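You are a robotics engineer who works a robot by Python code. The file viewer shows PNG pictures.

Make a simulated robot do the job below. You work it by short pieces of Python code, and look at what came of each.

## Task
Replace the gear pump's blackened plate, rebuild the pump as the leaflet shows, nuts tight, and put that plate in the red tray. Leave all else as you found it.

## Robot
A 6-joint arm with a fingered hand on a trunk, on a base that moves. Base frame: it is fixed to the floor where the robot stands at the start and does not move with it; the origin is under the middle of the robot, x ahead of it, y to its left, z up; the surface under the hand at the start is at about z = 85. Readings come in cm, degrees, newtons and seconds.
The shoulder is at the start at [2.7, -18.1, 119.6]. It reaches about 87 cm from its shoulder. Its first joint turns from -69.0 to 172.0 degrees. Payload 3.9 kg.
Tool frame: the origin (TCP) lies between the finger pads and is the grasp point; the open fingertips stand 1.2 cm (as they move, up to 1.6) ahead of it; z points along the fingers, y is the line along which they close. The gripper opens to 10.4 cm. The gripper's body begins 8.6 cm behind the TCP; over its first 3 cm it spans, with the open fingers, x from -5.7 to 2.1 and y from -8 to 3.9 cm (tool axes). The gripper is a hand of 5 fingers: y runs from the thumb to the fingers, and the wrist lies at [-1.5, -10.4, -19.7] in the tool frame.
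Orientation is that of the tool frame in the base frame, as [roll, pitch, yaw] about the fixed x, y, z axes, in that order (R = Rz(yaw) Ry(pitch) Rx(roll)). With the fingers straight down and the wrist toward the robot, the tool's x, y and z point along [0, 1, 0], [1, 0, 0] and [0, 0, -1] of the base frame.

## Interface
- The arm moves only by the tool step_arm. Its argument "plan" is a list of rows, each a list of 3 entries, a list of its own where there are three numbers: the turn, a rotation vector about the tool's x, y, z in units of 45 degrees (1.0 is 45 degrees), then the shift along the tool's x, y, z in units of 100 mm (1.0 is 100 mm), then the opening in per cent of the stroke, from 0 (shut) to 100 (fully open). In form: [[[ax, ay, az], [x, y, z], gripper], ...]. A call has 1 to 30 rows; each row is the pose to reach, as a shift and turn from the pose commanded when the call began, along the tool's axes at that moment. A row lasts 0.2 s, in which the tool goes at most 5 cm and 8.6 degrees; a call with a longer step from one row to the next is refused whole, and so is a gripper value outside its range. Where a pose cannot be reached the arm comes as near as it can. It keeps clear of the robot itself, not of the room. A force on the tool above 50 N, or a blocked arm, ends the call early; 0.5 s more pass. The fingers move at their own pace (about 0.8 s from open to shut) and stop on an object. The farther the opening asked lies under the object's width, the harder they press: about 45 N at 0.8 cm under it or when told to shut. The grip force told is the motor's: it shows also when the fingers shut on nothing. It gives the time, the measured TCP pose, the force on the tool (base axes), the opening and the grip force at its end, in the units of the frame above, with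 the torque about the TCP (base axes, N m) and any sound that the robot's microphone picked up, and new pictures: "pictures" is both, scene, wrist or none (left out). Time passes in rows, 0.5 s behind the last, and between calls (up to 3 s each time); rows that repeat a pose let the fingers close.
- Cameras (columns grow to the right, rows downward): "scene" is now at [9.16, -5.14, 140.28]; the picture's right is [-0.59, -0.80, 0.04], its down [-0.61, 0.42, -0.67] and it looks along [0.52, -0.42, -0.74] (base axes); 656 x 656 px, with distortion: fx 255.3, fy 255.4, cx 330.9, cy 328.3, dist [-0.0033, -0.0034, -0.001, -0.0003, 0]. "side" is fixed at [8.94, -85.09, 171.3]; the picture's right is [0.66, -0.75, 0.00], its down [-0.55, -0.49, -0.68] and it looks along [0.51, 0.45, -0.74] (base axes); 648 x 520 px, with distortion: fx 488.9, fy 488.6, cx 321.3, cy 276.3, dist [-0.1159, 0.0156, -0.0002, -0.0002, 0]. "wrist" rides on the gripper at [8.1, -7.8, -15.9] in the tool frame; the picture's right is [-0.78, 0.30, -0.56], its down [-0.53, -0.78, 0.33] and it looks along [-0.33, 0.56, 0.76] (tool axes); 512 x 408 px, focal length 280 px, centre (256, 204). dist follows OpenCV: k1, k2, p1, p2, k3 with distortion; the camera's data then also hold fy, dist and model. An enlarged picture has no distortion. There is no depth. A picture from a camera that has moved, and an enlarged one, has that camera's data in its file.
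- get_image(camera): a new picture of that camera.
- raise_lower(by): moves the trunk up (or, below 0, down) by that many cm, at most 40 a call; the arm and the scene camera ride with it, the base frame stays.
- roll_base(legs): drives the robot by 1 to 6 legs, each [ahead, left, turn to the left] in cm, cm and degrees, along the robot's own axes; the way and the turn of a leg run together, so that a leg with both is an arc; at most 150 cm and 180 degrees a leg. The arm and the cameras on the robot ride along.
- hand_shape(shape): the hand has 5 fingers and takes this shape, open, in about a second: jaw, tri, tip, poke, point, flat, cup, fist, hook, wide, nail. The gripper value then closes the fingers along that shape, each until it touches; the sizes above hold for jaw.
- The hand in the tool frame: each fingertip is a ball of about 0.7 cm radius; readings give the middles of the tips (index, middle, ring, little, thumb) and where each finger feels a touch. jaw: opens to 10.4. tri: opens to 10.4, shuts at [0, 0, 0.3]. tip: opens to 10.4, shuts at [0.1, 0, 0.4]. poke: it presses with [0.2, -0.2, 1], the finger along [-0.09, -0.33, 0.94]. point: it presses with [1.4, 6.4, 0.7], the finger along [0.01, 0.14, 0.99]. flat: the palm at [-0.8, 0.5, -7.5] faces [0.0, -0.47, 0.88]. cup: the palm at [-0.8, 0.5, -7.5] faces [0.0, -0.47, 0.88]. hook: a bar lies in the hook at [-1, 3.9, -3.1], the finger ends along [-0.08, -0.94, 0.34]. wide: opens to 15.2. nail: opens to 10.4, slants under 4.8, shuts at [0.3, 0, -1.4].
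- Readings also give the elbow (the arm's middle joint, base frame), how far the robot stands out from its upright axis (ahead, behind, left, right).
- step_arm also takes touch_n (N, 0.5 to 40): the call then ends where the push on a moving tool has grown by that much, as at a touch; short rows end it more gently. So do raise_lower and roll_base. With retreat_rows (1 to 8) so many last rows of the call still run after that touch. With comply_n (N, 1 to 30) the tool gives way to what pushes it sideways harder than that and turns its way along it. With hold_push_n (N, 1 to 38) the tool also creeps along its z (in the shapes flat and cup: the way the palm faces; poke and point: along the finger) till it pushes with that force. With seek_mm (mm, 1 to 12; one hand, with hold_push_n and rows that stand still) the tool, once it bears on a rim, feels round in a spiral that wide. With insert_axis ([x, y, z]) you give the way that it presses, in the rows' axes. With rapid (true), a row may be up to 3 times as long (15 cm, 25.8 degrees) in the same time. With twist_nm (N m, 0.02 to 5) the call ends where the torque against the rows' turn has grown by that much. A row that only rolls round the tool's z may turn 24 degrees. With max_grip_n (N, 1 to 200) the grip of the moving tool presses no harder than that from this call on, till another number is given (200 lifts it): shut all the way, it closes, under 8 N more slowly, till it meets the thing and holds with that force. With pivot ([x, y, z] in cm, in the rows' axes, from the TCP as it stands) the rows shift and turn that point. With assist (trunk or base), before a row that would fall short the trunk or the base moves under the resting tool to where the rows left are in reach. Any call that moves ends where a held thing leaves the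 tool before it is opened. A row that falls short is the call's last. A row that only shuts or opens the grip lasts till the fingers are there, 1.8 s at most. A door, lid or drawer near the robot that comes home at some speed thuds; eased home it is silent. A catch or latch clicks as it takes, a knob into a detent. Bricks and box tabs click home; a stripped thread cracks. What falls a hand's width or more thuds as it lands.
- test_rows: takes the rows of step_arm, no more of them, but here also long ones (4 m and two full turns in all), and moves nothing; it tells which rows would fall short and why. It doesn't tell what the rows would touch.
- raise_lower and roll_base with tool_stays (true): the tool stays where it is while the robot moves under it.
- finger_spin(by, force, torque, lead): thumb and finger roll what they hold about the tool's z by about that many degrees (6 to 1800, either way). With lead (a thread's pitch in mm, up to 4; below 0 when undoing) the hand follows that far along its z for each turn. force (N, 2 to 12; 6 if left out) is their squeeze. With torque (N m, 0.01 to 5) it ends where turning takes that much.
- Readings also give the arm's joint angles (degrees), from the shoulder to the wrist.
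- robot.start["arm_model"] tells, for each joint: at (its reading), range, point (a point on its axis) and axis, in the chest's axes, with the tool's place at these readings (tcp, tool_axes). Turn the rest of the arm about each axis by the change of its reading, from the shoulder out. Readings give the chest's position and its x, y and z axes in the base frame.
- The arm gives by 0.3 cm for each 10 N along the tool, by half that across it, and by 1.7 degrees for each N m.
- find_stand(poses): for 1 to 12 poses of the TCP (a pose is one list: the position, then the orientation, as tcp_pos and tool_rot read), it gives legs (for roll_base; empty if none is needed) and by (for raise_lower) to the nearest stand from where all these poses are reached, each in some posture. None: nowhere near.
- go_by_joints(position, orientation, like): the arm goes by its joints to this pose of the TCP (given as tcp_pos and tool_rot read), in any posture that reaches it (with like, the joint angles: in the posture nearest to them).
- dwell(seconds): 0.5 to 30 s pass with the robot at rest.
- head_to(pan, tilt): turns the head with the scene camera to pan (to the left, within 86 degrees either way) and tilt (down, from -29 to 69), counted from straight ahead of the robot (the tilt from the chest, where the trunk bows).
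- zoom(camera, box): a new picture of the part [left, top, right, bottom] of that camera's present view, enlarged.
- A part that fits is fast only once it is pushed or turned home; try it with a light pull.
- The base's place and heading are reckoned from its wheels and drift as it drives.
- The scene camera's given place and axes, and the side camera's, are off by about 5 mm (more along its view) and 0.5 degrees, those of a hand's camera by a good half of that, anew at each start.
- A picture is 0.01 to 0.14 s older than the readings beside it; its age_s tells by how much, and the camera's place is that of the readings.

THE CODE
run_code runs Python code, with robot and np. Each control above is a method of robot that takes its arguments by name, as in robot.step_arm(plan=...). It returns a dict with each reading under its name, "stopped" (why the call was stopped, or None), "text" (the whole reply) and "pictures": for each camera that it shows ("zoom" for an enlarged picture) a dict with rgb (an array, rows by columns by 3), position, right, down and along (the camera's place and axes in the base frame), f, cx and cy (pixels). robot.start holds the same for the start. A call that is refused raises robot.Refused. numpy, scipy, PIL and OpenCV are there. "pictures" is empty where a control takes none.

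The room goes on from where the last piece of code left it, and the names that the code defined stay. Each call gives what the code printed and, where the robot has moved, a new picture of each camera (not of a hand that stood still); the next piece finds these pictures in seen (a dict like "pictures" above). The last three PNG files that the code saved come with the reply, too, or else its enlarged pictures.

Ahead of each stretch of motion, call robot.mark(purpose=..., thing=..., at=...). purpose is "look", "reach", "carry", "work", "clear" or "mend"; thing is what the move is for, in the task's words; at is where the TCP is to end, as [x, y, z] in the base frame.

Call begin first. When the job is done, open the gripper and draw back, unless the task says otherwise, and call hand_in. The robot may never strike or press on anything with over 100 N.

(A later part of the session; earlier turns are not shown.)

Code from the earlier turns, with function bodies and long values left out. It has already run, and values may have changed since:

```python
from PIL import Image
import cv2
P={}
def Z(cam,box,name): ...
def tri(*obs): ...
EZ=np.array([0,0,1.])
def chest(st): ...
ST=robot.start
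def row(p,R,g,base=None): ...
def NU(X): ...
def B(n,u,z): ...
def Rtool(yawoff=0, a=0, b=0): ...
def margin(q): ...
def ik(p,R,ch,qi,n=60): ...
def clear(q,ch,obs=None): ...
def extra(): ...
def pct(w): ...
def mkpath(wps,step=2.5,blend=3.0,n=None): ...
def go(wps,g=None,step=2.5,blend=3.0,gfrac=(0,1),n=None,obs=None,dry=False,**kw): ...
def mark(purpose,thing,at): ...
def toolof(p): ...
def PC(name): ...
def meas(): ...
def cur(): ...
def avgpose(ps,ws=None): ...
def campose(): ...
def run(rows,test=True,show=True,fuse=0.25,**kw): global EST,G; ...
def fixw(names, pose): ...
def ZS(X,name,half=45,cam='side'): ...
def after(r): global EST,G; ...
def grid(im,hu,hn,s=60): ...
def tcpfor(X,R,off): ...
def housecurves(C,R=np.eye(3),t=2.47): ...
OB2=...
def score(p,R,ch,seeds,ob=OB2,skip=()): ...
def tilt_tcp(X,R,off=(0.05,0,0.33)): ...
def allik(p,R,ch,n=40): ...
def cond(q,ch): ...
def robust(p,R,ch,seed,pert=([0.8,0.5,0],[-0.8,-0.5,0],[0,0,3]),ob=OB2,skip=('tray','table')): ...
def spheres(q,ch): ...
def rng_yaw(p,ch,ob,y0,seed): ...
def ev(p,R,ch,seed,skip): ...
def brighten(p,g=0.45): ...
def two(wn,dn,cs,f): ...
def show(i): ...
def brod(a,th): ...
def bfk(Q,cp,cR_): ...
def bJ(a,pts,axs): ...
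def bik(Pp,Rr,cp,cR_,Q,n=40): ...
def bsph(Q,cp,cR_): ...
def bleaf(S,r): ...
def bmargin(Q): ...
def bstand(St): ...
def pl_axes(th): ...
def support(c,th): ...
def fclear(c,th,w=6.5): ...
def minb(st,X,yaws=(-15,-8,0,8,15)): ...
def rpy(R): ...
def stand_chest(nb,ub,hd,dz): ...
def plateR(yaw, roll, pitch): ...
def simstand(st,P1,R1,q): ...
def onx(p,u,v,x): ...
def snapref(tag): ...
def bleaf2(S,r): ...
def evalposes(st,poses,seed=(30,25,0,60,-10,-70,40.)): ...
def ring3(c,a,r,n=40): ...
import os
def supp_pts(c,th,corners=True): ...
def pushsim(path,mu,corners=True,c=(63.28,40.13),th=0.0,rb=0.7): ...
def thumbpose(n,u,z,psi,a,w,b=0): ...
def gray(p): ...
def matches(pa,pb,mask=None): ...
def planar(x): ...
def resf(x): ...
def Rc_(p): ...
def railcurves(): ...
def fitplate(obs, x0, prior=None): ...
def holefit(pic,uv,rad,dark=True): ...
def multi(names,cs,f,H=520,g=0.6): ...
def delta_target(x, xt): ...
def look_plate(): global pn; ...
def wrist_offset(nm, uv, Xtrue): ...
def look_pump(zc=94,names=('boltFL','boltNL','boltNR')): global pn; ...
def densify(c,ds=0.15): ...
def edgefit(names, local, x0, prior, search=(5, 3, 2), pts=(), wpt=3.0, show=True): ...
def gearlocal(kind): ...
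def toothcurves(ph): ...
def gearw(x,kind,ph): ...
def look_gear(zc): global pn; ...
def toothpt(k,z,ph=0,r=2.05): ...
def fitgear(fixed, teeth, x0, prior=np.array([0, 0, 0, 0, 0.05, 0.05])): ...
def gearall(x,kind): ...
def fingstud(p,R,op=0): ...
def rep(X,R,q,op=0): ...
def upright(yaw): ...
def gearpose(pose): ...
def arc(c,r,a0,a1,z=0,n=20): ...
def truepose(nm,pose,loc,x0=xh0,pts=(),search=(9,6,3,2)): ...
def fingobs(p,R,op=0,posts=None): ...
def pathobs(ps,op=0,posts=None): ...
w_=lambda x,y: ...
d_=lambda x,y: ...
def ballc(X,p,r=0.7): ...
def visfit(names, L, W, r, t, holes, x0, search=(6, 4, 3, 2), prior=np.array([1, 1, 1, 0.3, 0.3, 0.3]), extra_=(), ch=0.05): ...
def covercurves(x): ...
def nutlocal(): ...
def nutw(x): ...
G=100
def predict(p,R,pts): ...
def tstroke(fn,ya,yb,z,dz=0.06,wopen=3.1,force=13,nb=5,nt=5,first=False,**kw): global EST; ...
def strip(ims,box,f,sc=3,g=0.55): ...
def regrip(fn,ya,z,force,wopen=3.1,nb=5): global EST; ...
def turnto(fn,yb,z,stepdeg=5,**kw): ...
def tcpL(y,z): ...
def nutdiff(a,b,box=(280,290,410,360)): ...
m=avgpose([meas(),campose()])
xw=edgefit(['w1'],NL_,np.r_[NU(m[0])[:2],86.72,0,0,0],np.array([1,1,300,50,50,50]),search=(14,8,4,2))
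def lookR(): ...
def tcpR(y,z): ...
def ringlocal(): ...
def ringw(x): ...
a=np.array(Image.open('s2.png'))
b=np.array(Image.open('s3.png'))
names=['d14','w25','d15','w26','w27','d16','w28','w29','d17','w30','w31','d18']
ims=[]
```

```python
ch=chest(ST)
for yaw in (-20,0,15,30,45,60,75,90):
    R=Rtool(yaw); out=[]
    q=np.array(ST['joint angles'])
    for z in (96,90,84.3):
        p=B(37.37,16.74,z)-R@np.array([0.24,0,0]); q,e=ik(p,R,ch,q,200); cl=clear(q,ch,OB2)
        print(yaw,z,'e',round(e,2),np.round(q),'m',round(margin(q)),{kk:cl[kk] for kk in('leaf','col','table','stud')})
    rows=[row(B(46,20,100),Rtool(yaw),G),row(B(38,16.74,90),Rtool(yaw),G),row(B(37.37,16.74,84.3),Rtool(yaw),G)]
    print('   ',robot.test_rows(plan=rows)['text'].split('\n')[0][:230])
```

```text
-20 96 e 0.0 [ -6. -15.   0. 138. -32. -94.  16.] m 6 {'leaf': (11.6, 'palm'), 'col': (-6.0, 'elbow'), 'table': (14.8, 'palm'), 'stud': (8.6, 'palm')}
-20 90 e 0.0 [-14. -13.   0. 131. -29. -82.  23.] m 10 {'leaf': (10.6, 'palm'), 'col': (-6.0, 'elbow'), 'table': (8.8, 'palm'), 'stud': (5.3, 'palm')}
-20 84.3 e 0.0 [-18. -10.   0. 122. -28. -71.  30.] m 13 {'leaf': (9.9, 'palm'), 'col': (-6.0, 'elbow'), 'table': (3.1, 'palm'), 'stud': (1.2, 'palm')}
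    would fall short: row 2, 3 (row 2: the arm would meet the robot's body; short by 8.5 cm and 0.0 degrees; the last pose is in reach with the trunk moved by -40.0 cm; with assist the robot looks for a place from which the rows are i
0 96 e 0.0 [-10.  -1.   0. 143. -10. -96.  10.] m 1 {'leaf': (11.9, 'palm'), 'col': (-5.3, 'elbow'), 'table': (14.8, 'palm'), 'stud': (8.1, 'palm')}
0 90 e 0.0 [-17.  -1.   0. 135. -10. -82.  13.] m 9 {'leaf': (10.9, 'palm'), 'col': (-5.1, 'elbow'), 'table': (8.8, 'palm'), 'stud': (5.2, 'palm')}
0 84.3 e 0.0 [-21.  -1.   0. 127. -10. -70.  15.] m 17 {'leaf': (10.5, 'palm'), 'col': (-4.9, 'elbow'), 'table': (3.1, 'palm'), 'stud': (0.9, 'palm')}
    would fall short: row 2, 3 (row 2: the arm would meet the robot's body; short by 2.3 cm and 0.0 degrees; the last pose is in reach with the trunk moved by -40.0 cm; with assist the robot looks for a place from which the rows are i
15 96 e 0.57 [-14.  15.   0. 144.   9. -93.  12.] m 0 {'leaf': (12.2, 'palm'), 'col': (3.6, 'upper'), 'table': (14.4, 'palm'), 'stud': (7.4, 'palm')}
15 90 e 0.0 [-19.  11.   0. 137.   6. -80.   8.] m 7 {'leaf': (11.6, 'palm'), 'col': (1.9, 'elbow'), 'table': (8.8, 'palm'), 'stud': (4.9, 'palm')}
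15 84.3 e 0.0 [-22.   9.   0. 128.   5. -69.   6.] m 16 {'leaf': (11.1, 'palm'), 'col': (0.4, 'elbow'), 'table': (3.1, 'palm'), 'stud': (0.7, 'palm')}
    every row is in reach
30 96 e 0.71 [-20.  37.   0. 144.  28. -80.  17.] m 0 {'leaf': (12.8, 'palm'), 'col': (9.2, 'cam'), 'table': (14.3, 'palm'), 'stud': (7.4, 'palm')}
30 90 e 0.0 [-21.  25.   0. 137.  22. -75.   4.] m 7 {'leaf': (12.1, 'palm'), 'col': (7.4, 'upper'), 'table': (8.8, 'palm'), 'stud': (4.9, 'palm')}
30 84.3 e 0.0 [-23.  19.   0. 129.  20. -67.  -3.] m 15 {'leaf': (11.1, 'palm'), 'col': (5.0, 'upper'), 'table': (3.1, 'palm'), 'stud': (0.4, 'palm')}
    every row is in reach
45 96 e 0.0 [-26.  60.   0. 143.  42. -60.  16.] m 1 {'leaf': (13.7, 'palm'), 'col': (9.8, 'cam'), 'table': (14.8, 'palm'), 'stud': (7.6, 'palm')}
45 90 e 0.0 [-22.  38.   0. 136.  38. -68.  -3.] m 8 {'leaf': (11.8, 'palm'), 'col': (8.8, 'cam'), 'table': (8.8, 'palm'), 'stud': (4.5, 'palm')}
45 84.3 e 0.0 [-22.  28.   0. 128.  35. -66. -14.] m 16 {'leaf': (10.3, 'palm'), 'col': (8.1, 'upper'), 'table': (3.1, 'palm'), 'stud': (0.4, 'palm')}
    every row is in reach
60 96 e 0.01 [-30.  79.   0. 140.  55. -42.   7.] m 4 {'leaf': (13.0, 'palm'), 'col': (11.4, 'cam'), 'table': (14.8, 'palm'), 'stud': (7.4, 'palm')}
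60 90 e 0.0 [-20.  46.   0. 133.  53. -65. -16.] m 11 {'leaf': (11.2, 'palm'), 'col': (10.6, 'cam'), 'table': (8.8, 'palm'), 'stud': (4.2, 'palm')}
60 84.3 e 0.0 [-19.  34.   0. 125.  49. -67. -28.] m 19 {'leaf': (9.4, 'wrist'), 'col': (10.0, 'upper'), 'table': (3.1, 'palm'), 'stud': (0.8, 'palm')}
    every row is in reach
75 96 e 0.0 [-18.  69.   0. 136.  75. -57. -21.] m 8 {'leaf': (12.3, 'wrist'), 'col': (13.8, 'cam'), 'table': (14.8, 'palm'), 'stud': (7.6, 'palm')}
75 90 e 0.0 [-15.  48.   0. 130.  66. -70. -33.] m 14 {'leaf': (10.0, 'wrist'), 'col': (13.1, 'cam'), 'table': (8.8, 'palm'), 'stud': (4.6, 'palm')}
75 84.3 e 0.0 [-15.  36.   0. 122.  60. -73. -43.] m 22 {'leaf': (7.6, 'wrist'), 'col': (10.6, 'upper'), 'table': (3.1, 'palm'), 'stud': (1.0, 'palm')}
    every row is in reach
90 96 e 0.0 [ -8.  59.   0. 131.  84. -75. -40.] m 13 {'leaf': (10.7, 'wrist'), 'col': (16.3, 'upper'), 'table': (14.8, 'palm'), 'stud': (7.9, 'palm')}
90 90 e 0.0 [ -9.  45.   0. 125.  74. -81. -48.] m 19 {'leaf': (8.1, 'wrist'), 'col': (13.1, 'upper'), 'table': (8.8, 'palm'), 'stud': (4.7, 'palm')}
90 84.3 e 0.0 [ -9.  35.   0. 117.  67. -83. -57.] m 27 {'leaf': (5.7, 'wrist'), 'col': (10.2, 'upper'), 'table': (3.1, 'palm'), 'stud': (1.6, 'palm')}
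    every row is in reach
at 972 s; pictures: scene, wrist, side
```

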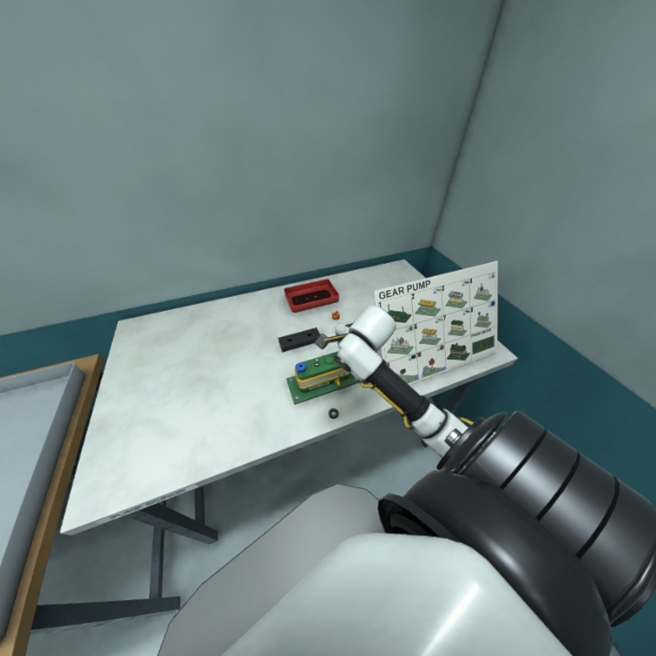

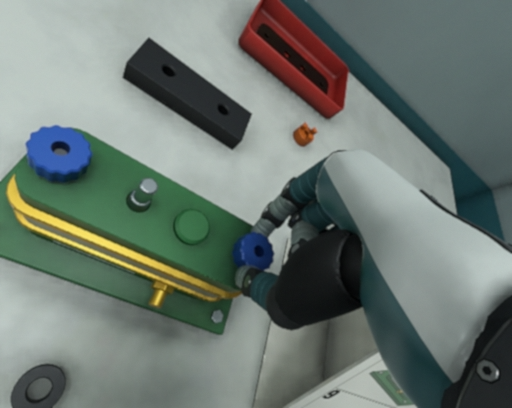

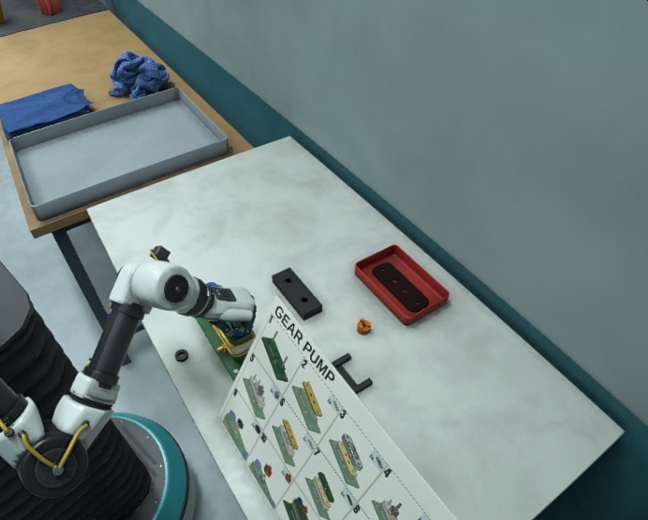

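```python
ZS(B(43.5,19.5,88),'d1',22); ZS(B(43.5,19.5,88),'s1',16,'scene')
def cyl(a,b,r):
    d=(b-a)/np.linalg.norm(b-a); u=np.cross(d,EZ); u/=np.linalg.norm(u); v=np.cross(d,u)
    return [np.array([c+r*(u*np.cos(t)+v*np.sin(t)) for t in np.linspace(0,2*np.pi,24)]) for c in (a,b)]
multi(['d1','s1'],cyl(B(42.3,19.5,88),B(45.8,19.5,88),0.6)+[np.array([B(44,8,86.0),B(44,27,86.0)])],'o.png',H=600)
```

```text
at 972 s; pictures: o.png
```

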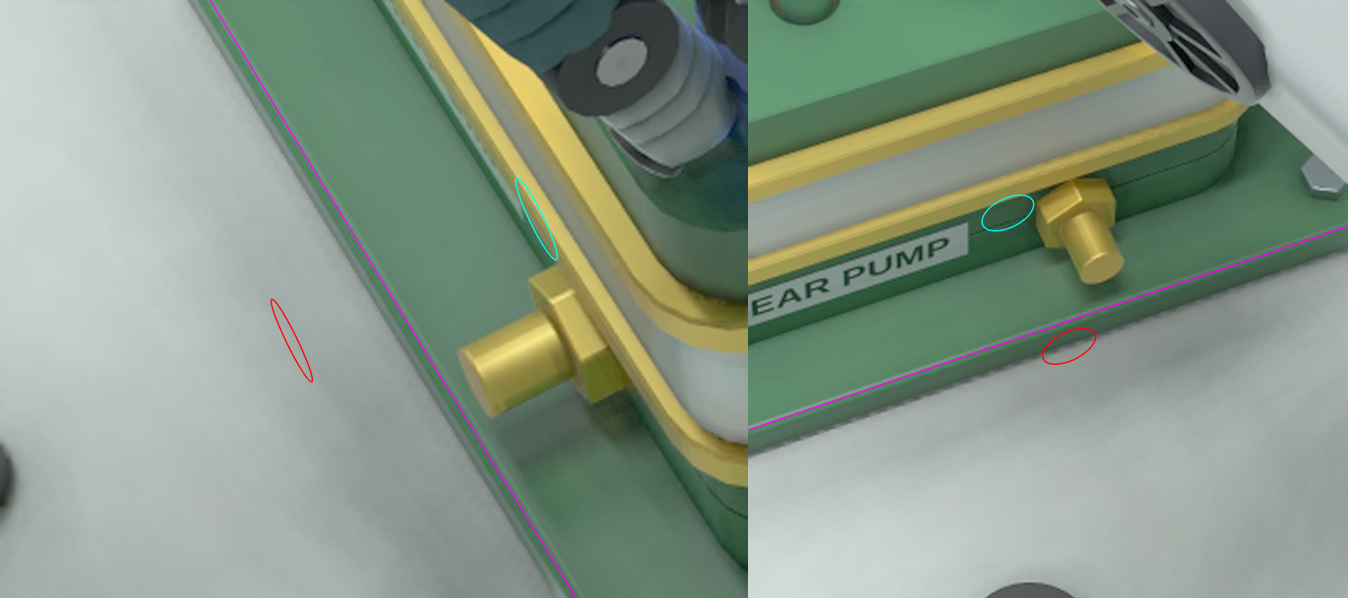

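```python
print(NU(tri((PC('d1'),477/1.1538,383/1.1538),(PC('s1'),353/0.9146,267/0.9146))[0]))
p0,R0=cur(); p0=tcpR(-4,95.4); mark('clear','right nut',p0+EZ*2); R1=Rtool(-2)
run([row(p0,Rtool(-4),pct(3.3)),row(p0+EZ*0.3,Rtool(-3.5),pct(3.6)),row(p0+EZ*1.4,R1,pct(3.6))],max_grip_n=20); extra()
RR_=Rtool(75); gR=B(37.37,16.74,84.3)-RR_@np.array([0.24,0,0])
wps=[(p0+EZ*3.0+B(-0.3,-0.3,0),Rtool(2)),(B(43.5,19.8,98.5),Rtool(42)),(B(38.2,17,94),Rtool(73)),(gR+EZ*4.6,RR_)]
ps=go(wps,dry=True,obs=OB2,blend=2.5,n=22); pathobs(ps,0.3,{'shaft':(48.4,15.98,96.67,0.45),'nut':(48.45,24.08,95.8,1.4),'pump1':(48.4,15,94.1,2.9),'pump2':(48.4,18,94.1,2.9),'pump3':(48.4,12,94.1,2.9)})
```

```text
[44.15 21.02 87.42]
t 973.8 stop: None | F(NUz) [ 0.31 -0.39 -0.4 ] T [-0.    0.02  0.  ] w 3.65 gf 0.0 q [-1.6, 32.9, 0.0, 127.5, 15.4, -88.8, 34.2]
   meas avg [48.61 24.07 96.54] [-2.98 -0.    0.04] EST [48.47 24.13 96.74] [-2.25 -0.    0.01]
shape: tip | fingertips: [[0.0, 2.52, 0.47], [-0.84, -0.45, -4.81], [-2.53, -0.65, -5.65], [-3.59, -0.84, -6.21], [-0.03, -2.56, 0.32]] | joints allow a turn about the tool's z of: [70.0, -110.0]
check: margin 8.9 max dq 9.8 {'leaf': (3.5, 'palm'), 'stud': (4.4, 'palm'), 'gear': (13.9, 'palm'), 'table': (7.7, 'palm'), 'tray': (29.6, 'palm'), 'col': (10.0, 'upper')} q end [-15.  46.   0. 128.  65. -71. -35.]
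every row is in reach
{'shaft': (np.float64(2.59), 10), 'nut': (np.float64(0.6), 0), 'pump1': (np.float64(2.71), 21), 'pump2': (np.float64(2.73), 12), 'pump3': (np.float64(3.6), 21)}
at 974 s; pictures: scene, wrist, side
```

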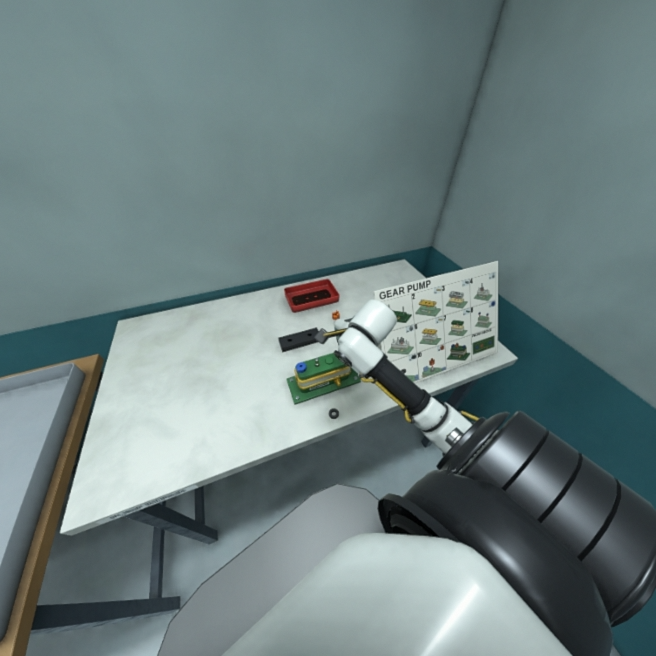

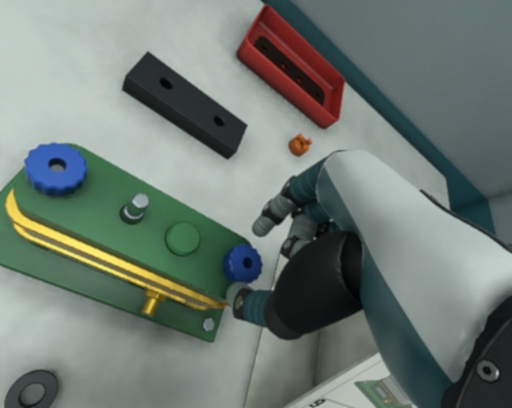

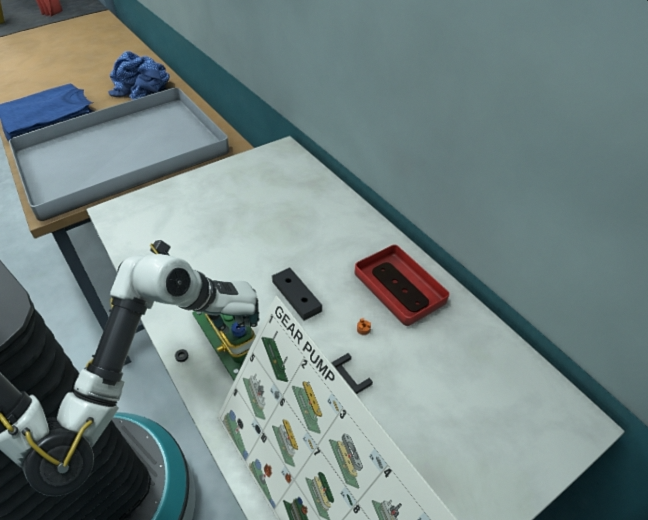

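```python
EST=avgpose([meas(),campose()])
mark('reach','black ring',gR)
go(wps,obs=OB2,blend=2.5,n=22,g=pct(6),gfrac=(0.5,1))
after(robot.hand_shape(shape='nail')); G=100
Z('wrist',[150,190,310,318],'w1'); m=avgpose([meas(),campose()]); fixw(['w1'],m)
xw=edgefit(['w1'],ringlocal()[:2],np.array([37.37,16.74,85.86,0,0,0]),np.array([1,1,300,50,50,50]),search=(16,8,4,2))
multi(['w1'],ringw(xw),'o.png',H=600); print(NU(m[0]),NU(B(*xw[:3])-m[0]))
```

```text
check: margin 8.9 max dq 9.9 {'leaf': (3.5, 'palm'), 'stud': (4.4, 'palm'), 'gear': (13.6, 'palm'), 'table': (7.7, 'palm'), 'tray': (29.4, 'palm'), 'col': (9.6, 'upper')} q end [-15.  46.   0. 128.  65. -71. -35.]
Traceback (most recent call last):
  File "code341", line 3, in <module>
    go(wps,obs=OB2,blend=2.5,n=22,g=pct(6),gfrac=(0.5,1))
    ~~^^^^^^^^^^^^^^^^^^^^^^^^^^^^^^^^^^^^^^^^^^^^^^^^^^^
  File "code21", line 48, in go
    return run(mkrows(ps,g,gfrac),**kw)
  File "code31", line 13, in run
    if 'every row' not in tx: raise RuntimeError(tx)
                              ^^^^^^^^^^^^^^^^^^^^^^
RuntimeError: would fall short: row 11, 12, 13, 20, 21, 22 (row 11: the arm can't take that pose from this posture; short by 0.7 cm and 5.0 degrees; another posture of the arm reaches the last pose; with assist the robot looks for a place from which the rows are in reach)
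at 974 s; pictures: scene, wrist, side
```

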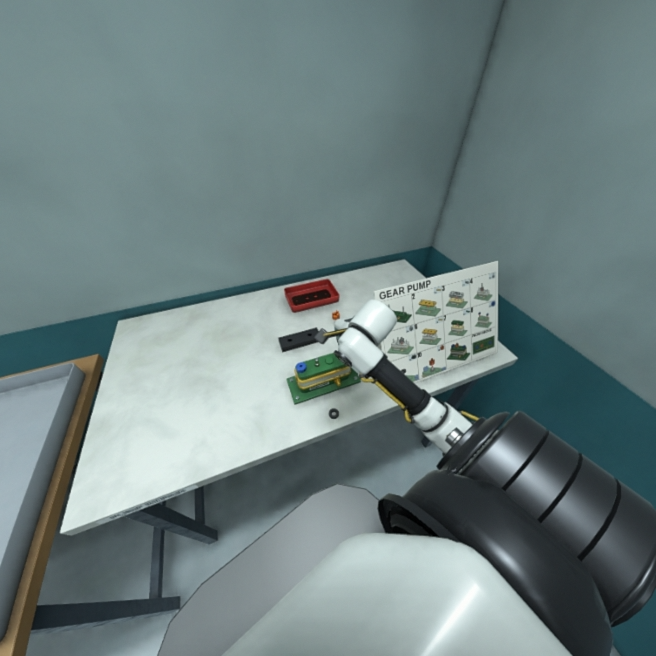

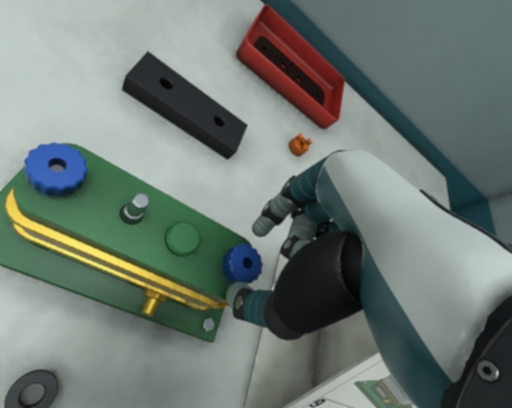

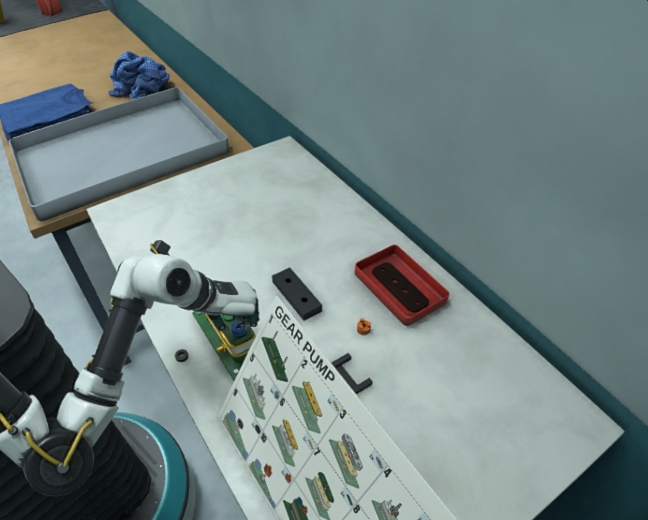

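```python
def qtrace(ps):
    ch=chest(ST); q=np.array(ST['joint angles']); out=[]
    for p,R in ps: q,e=ik(p,R,ch,q,50); out.append(np.r_[q,cond(q,ch)])
    return np.round(np.array(out))
print(qtrace(mkpath(wps,n=22,blend=2.5))[6:])
for cand in ([(p0+EZ*3.0+B(0,-0.3,0),Rtool(2)),(B(47,17.5,98.6),Rtool(50)),(B(42,15.5,97.3),Rtool(76)),(B(38.3,16,93),Rtool(80)),(gR+EZ*4.0,Rtool(78))],
             [(p0+EZ*3.0+B(0,-0.3,0),Rtool(2)),(B(46,17.5,98.6),Rtool(45,0,-4)),(B(41,15.5,96.5),Rtool(72,0,-6)),(B(38.2,16,92),Rtool(76,0,-3)),(gR+EZ*4.0,Rtool(75))]):
    ps=go(cand,dry=True,obs=OB2,blend=2.5,n=24); pathobs(ps,0.3,{'shaft':(48.4,15.98,96.67,0.45),'nut':(48.45,24.08,95.8,1.4),'nutL':(48.36,11.49,95.8,1.4),'pump1':(48.4,15,94.1,2.9),'pump2':(48.4,18,94.1,2.9),'pump3':(48.4,12,94.1,2.9)}); print(qtrace(ps)[8::2])
```

```text
[[-10.  52.   0. 133.  35. -75.  31.   3.]
 [-12.  57.   0. 134.  39. -70.  30.   2.]
 [-15.  62.   0. 135.  43. -64.  28.   2.]
 [-17.  68.   0. 135.  47. -58.  26.   1.]
 [-21.  74.   0. 135.  50. -51.  23.   1.]
 [-23.  78.   0. 135.  54. -46.  18.   0.]
 [-22.  74.   0. 135.  58. -49.   8.   1.]
 [-20.  70.   0. 135.  62. -52.  -1.   2.]
 [-19.  67.   0. 135.  66. -55.  -9.   2.]
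 [-18.  64.   0. 134.  68. -58. -16.   3.]
 [-16.  60.   0. 133.  70. -63. -23.   3.]
 [-16.  55.   0. 132.  69. -66. -27.   4.]
 [-16.  51.   0. 131.  67. -68. -30.   4.]
 [-15.  48.   0. 129.  66. -70. -33.   5.]
 [-15.  46.   0. 129.  65. -70. -34.   5.]
 [-15.  46.   0. 128.  65. -71. -35.   5.]]
check: margin 13.7 max dq 6.3 {'leaf': (3.5, 'palm'), 'stud': (4.0, 'palm'), 'gear': (13.6, 'palm'), 'table': (7.1, 'palm'), 'tray': (29.3, 'palm'), 'col': (9.6, 'upper')} q end [-14.  44.   0. 127.  66. -73. -39.]
every row is in reach
{'shaft': (np.float64(0.75), 12), 'nut': (np.float64(0.36), 0), 'nutL': (np.float64(2.25), 13), 'pump1': (np.float64(2.68), 14), 'pump2': (np.float64(3.07), 13), 'pump3': (np.float64(2.78), 14)}
[[ -2.  46.   0. 130.  42. -78.  15.   4.]
 [ -0.  46.   0. 129.  50. -78.   3.   4.]
 [  2.  46.   0. 128.  59. -80.  -8.   5.]
 [  1.  48.   0. 128.  67. -80. -18.   4.]
 [ -1.  48.   0. 129.  73. -81. -28.   4.]
 [ -8.  50.   0. 130.  72. -76. -33.   4.]
 [-13.  47.   0. 129.  69. -74. -36.   5.]
 [-14.  45.   0. 127.  67. -73. -39.   5.]]
check: margin 12.5 max dq 5.4 {'leaf': (3.5, 'palm'), 'stud': (4.0, 'palm'), 'gear': (13.6, 'palm'), 'table': (7.1, 'palm'), 'tray': (29.3, 'palm'), 'col': (9.6, 'upper')} q end [-15.  44.   0. 128.  64. -71. -36.]
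every row is in reach
{'shaft': (np.float64(0.61), 11), 'nut': (np.float64(0.35), 0), 'nutL': (np.float64(2.3), 13), 'pump1': (np.float64(2.26), 14), 'pump2': (np.float64(2.75), 13), 'pump3': (np.float64(2.48), 14)}
[[ -0.  42.   0. 130.  39. -85.  16.   4.]
 [  2.  41.   0. 130.  46. -87.   5.   4.]
 [  4.  40.   0. 130.  52. -90.  -5.   4.]
 [  2.  40.   0. 131.  58. -91. -14.   4.]
 [  1.  39.   0. 131.  61. -93. -23.   4.]
 [ -7.  42.   0. 131.  63. -84. -28.   4.]
 [-12.  44.   0. 130.  64. -76. -33.   5.]
 [-15.  44.   0. 128.  64. -72. -35.   5.]]
at 974 s; pictures: scene, wrist, side
```

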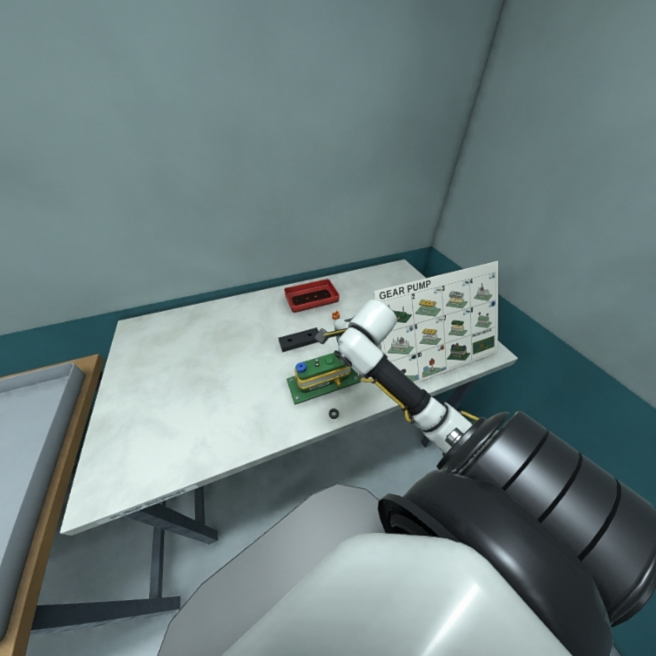

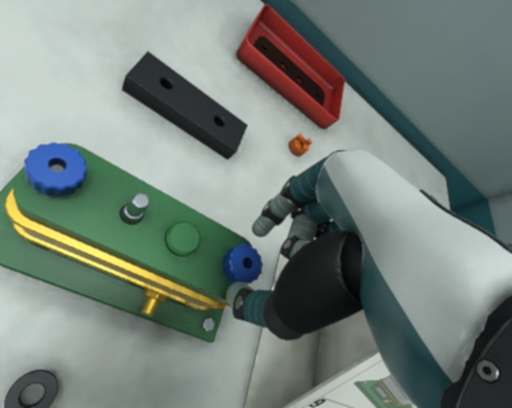

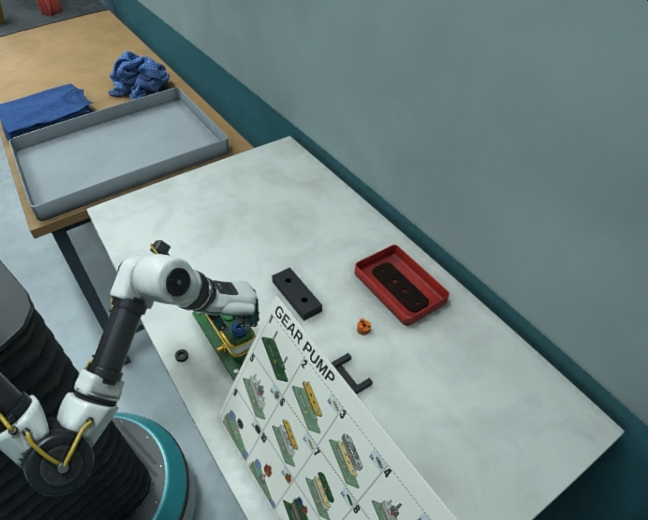

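```python
RR_=Rtool(78); gR=B(37.37,16.74,84.3)-RR_@np.array([0.24,0,0])
cand=[(p0+EZ*3.2+B(0,-0.3,0),Rtool(2)),(B(47,17.5,99.3),Rtool(50)),(B(41.8,15.6,97.6),Rtool(76)),(B(38.2,16.2,93),Rtool(80)),(gR+EZ*3.6,RR_)]
ps=go(cand,dry=True,obs=OB2,blend=2.5,n=24); pathobs(ps,0.3,{'shaft':(48.4,15.98,96.67,0.45)})
mark('reach','black ring',gR)
go(cand,obs=OB2,blend=2.5,n=24,g=pct(6),gfrac=(0.6,1))
after(robot.hand_shape(shape='nail')); G=100
Z('wrist',[150,190,310,318],'w1'); m=avgpose([meas(),campose()]); fixw(['w1'],m)
xw=edgefit(['w1'],ringlocal()[:2],np.array([37.37,16.74,85.86,0,0,0]),np.array([1,1,300,50,50,50]),search=(16,8,4,2))
multi(['w1'],ringw(xw),'o.png',H=600); print(NU(m[0]),NU(B(*xw[:3])-m[0]))
```

```text
check: margin 13.6 max dq 6.3 {'leaf': (3.5, 'palm'), 'stud': (3.7, 'palm'), 'gear': (13.6, 'palm'), 'table': (6.7, 'palm'), 'tray': (29.3, 'palm'), 'col': (9.6, 'upper')} q end [-14.  43.   0. 126.  66. -73. -40.]
every row is in reach
{'shaft': (np.float64(1.37), 12)}
check: margin 13.6 max dq 6.3 {'leaf': (3.5, 'palm'), 'stud': (3.7, 'palm'), 'gear': (13.6, 'palm'), 'table': (6.7, 'palm'), 'tray': (29.3, 'palm'), 'col': (9.6, 'upper')} q end [-14.  43.   0. 126.  66. -73. -40.]
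t 978.9 stop: None | F(NUz) [-0.1  -0.39  0.3 ] T [ 0.01 -0.02  0.02] w 5.88 gf 0.0 q [-14.5, 44.5, 0.0, 126.7, 66.7, -72.6, -39.4]
   meas avg [37.55 17.   87.98] [78.46 -0.09  0.09] EST [37.59 16.84 87.92] [78.11 -0.02  0.02]
t 979.8 stop: None | F(NUz) [-0.59 -0.67  0.2 ] T [-0.02  0.01 -0.03] w 9.76 gf 0.1 q [-14.5, 44.5, 0.0, 126.7, 66.7, -72.6, -39.4]
   EST [37.56 16.97 88.02] [78.51 -0.08  0.06]
shape: nail | fingertips: [[0.05, 5.82, 0.22], [-0.84, -0.45, -4.81], [-2.53, -0.65, -5.65], [-3.59, -0.84, -6.21], [-0.04, -6.04, 0.23]]
edgefit [37.38 16.82 85.86 -0.   -0.    0.  ] inliers 63 of 79
[37.56 16.98 88.02] [-0.18 -0.15 -2.16]
at 981 s; pictures: scene, wrist, side, o.png
```

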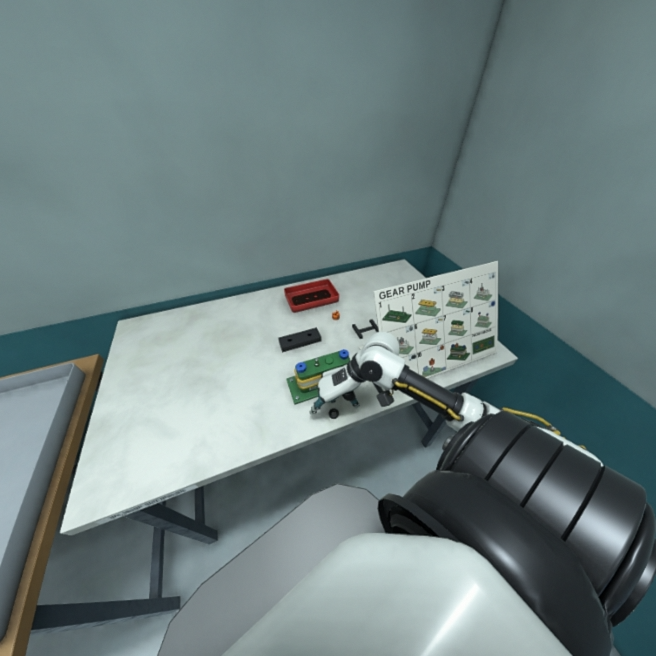

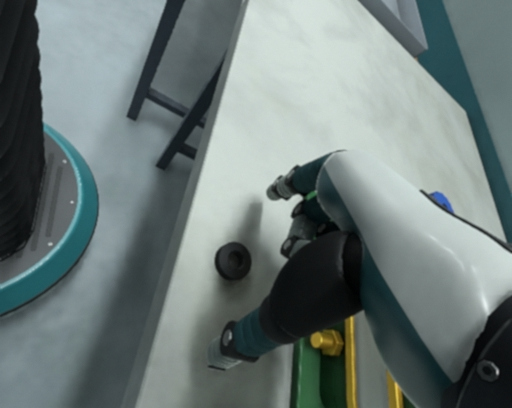

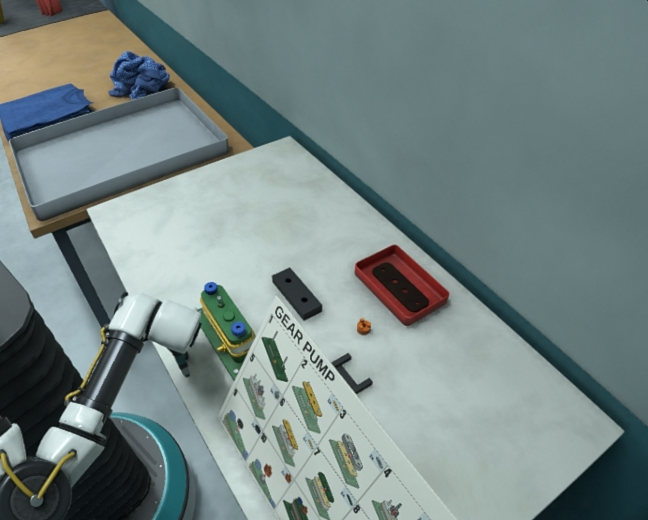

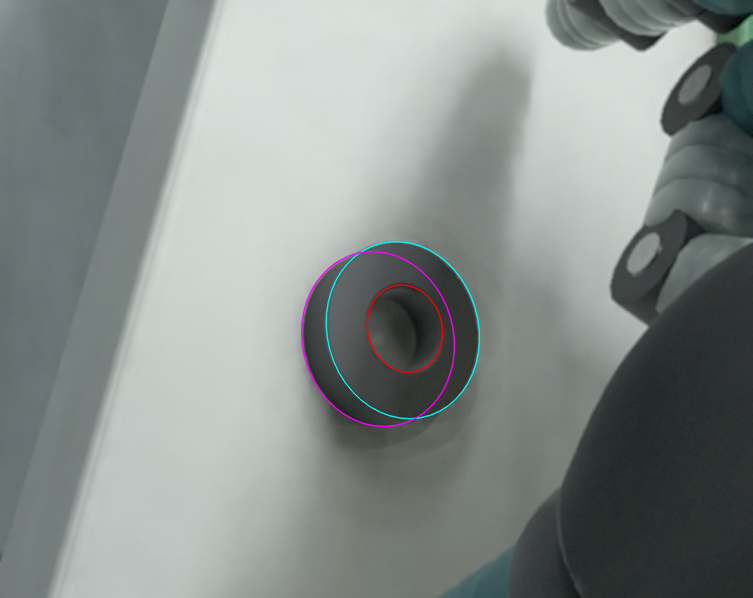

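```python
p0,R0=cur(); RR_=Rtool(78.3); gR=p0+B(0.055,-0.10,0); gR[2]=84.3
at=lambda z: gR*[1,1,0]+[0,0,z]
rows=[row(at(87.9),RR_,pct(8)),row(at(87.6),RR_,pct(6)),row(at(87.3),RR_,pct(4.4)),row(at(87.0),RR_,pct(3.8)),row(at(86.6),RR_,pct(3.8)),row(at(86.1),RR_,pct(3.8)),row(at(85.6),RR_,pct(3.8)),row(at(85.2),RR_,pct(3.8)),row(at(84.9),RR_,pct(3.8)),row(at(84.8),RR_,pct(3.8))]
run(rows,touch_n=3); extra()
Z('wrist',[190,200,320,304],'w1'); m=avgpose([meas(),campose()]); fixw(['w1'],m); ZS(B(37.37,16.74,85.8),'s1',18,'scene'); ZS(B(37.37,16.74,85.8),'d1',24)
xw=edgefit(['w1'],ringlocal()[:2],np.array([37.37,16.74,85.86,0,0,0]),np.array([1,1,300,50,50,50]),search=(12,8,4,2))
multi(['w1','s1','d1'],ringw(xw),'o.png',H=540); print(NU(m[0]),'ring top in tool',m[1].T@(B(*xw[:3])-m[0]))
```

```text
t 985.0 stop: None | F(NUz) [ 0.36 -0.2  -0.1 ] T [ 0.    0.   -0.01] w 3.72 gf 0.0 q [-13.8, 37.1, 0.0, 122.1, 62.0, -75.1, -44.7]
   meas avg [37.5  16.75 84.67] [77.91 -0.18 -0.32] EST [37.59 16.84 84.77] [78.2  -0.05 -0.08]
shape: nail | fingertips: [[0.07, 2.62, -1.37], [-0.93, -0.41, -4.68], [-2.45, -0.71, -5.49], [-3.59, -0.84, -6.21], [0.05, -2.69, -1.53]] | joints allow a turn about the tool's z of: [70.0, -50.0]
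edgefit [37.34 16.74 85.86  0.    0.   -0.  ] inliers 59 of 61
[37.5  16.75 84.67] ring top in tool [ 0.16 -0.04 -1.19]
at 985 s; pictures: scene, wrist, side, o.png
```

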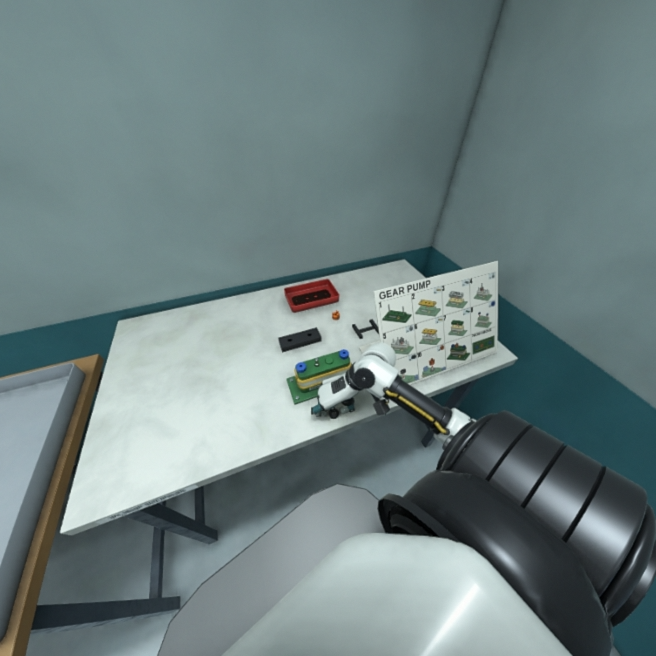

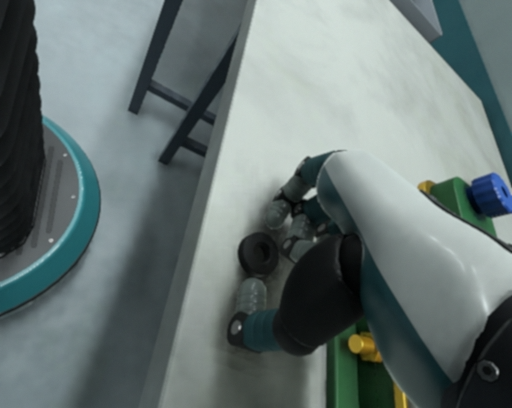

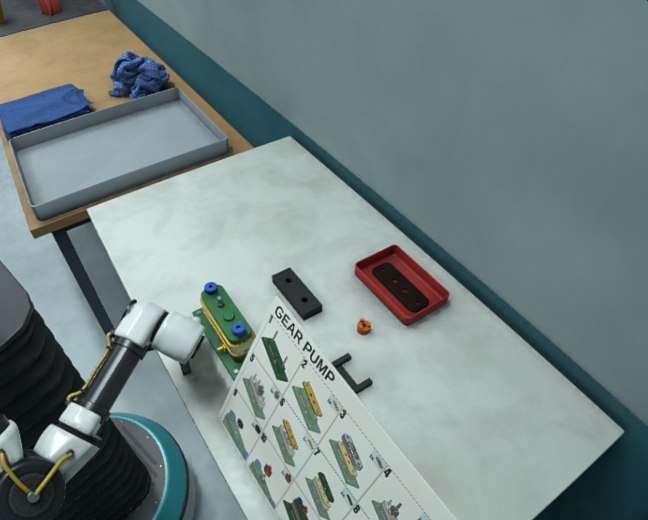

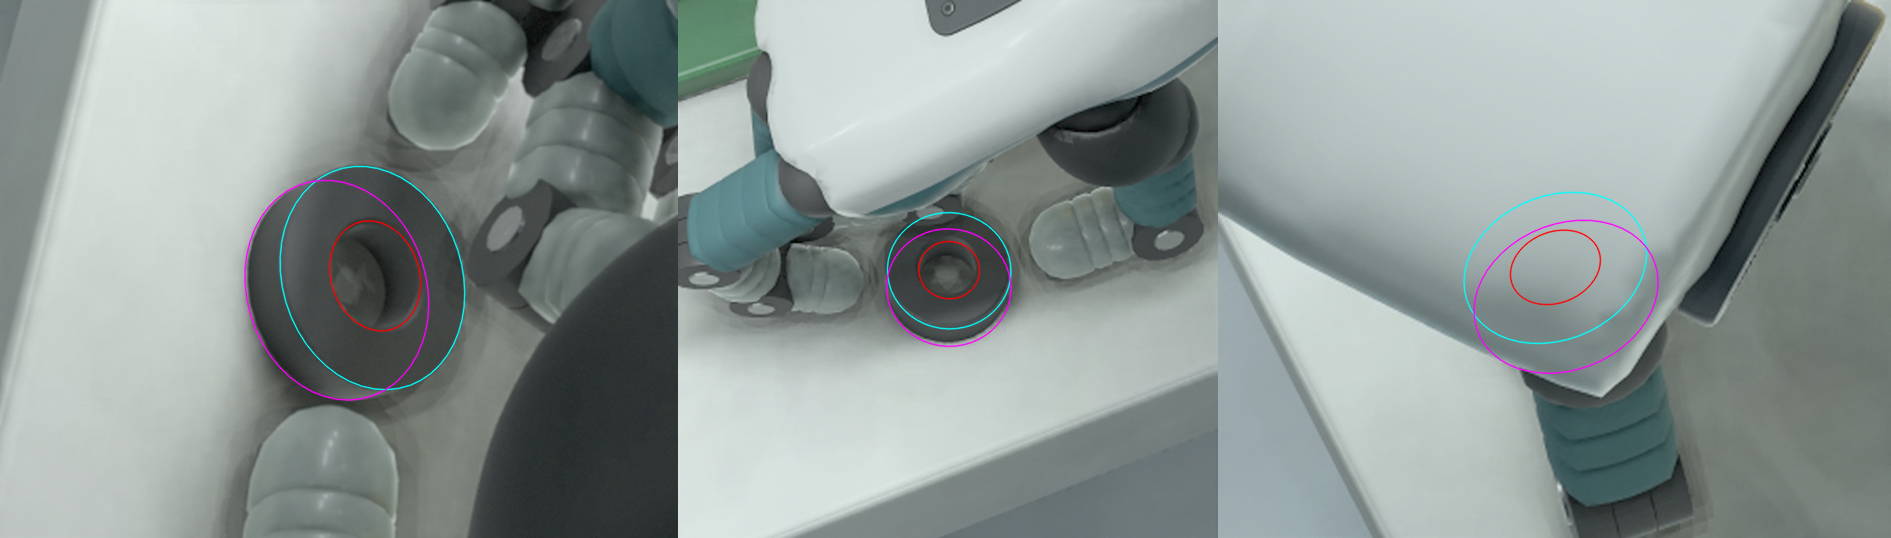

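```python
p0,R0=cur(); p1=p0+B(0.07,0.04,-0.2)
run([row(p1,R0,pct(3.8))]+[row(p1,R0,pct(3.8))]*5,hold_push_n=3); extra()
print('---')
run([[[0,0,0],[0,0,0],0]]*2,test=False,hold_push_n=3,max_grip_n=5); extra()
Z('wrist',[190,200,320,304],'w1'); m=avgpose([meas(),campose()]); fixw(['w1'],m); ZS(B(37.37,16.74,85.8),'s1',14,'scene')
multi(['w1','s1'],[],'o.png',H=700)
```

```text
t 986.4 stop: None | F(NUz) [-0.54 -0.48  3.7 ] T [0.08 0.03 0.  ] w 3.79 gf 0.1 q [-13.6, 36.5, 0.0, 121.4, 61.9, -75.1, -45.5]
   meas avg [37.53 16.7  84.31] [78.05 -0.11 -0.07] EST [37.53 16.7  84.31] [78.05 -0.11 -0.07]
mean force: [-0.14, 0.29, 2.53] | shape: nail | fingertips: [[0.18, 2.54, -1.35], [-0.93, -0.41, -4.68], [-2.45, -0.71, -5.49], [-3.59, -0.84, -6.21], [0.05, -2.69, -1.53]] | touch: [[0.5, 2.13, -0.63], -, -, -, -] | joints allow a turn about the tool's z of: [70.0, -50.0]
---
t 987.8 stop: None | F(NUz) [-0.46 -0.19  2.5 ] T [ 0.06  0.02 -0.01] w 2.46 gf 5.3 q [-13.6, 36.4, 0.0, 121.3, 61.7, -75.2, -45.5]
   meas avg [37.65 16.78 84.22] [78.03 -0.22 -0.31] EST [37.65 16.78 84.22] [78.03 -0.22 -0.31]
mean force: [0.5, 0.49, 2.51] | shape: nail | fingertips: [[0.22, 1.74, -1.38], [-0.92, -0.39, -5.19], [-2.45, -0.59, -5.92], [-3.62, -0.7, -6.64], [0.17, -1.99, -1.45]] | touch: [[0.29, 1.56, -1.25], -, -, -, [0.24, -1.51, -1.52]] | joints allow a turn about the tool's z of: [70.0, -50.0]
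at 988 s; pictures: scene, wrist, side, o.png
```

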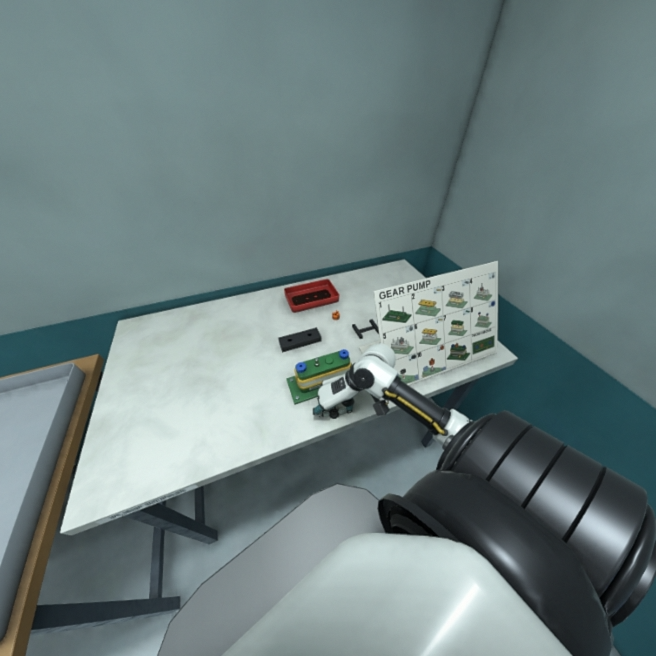

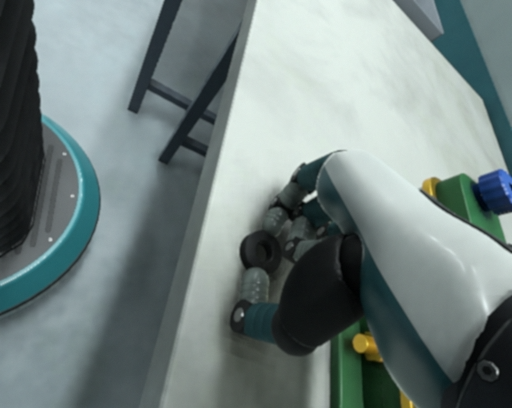

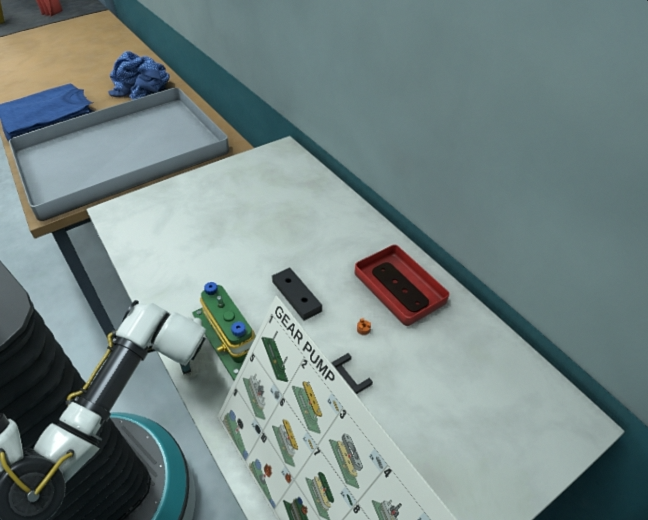

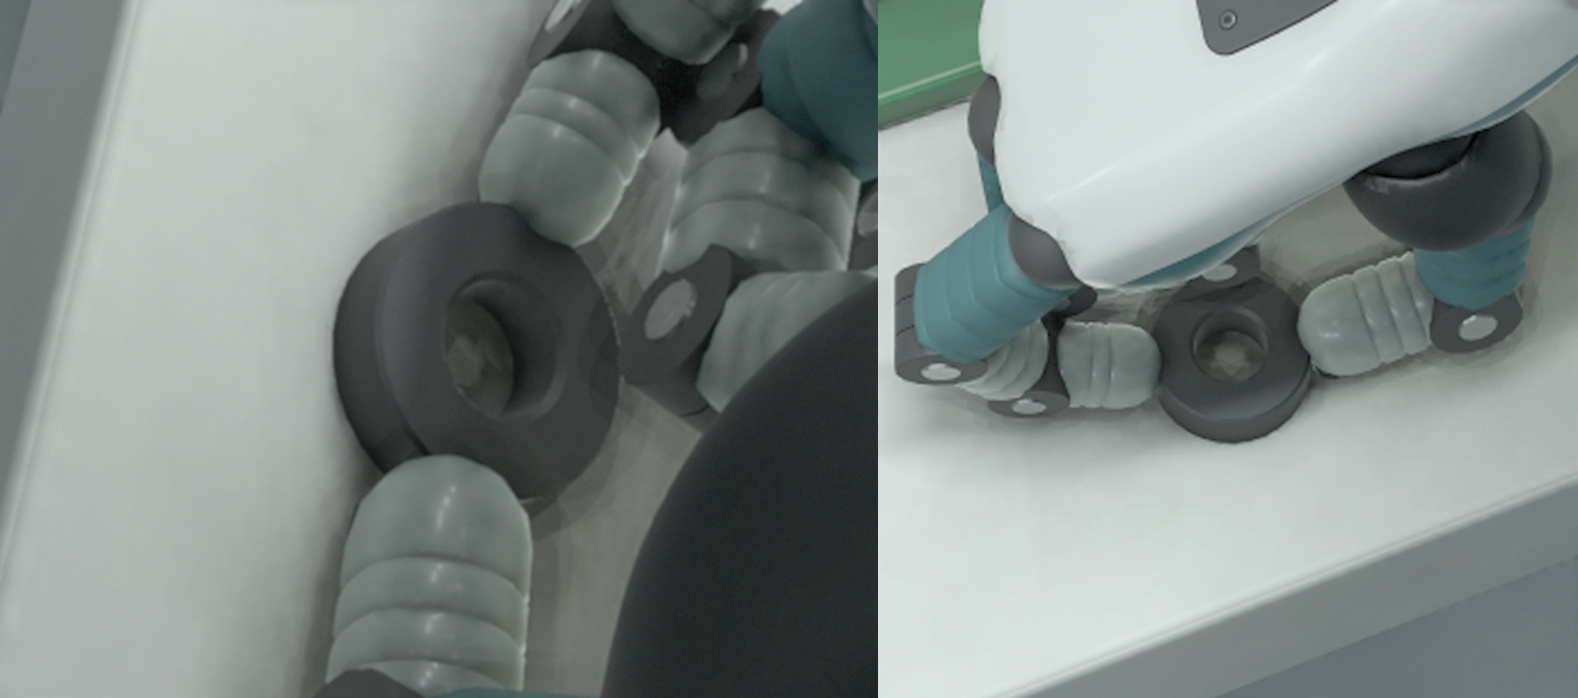

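```python
p0,R0=cur(); mark('carry','black ring',B(48.2,15.98,93.6))
run([row(p0+EZ*z,R0,0) for z in (0.4,1.1,1.6)]); extra()
Z('wrist',[190,200,320,304],'w1'); m=avgpose([meas(),campose()]); fixw(['w1'],m); ZS(B(37.37,16.74,87.3),'s1',14,'scene')
x0=np.r_[NU(m[0]+m[1]@np.array([0.24,0,-1.6])),0,0,0]
xr=edgefit(['w1','s1'],ringlocal()[:2],x0,np.array([1,1,1,50,.1,.1]),search=(10,6,4,2))
multi(['w1','s1'],ringw(xr),'o.png',H=700); print('ring top in tool',m[1].T@(B(*xr[:3])-m[0]))
```

```text
t 988.8 stop: None | F(NUz) [-0.15 -0.17  0.3 ] T [ 0.01 -0.02 -0.02] w 2.28 gf 4.7 q [-14.1, 39.3, 0.0, 124.1, 63.2, -74.7, -42.5]
   meas avg [37.47 16.83 85.89] [77.97 -0.15 -0.32] EST [37.6  16.79 85.84] [78.01 -0.21 -0.31]
shape: nail | fingertips: [[0.32, 1.85, -1.28], [-0.79, -0.34, -5.61], [-2.49, -0.48, -6.39], [-3.58, -0.65, -6.88], [0.17, -1.99, -1.45]] | touch: [[0.3, 1.32, -1.38], -, -, -, [0.21, -1.43, -1.54]] | joints allow a turn about the tool's z of: [70.0, -50.0]
edgefit [37.26 16.78 87.37  0.   -1.67  0.65] inliers 98 of 113
ring top in tool [ 0.22 -0.01 -1.48]
at 989 s; pictures: scene, wrist, side, o.png
```

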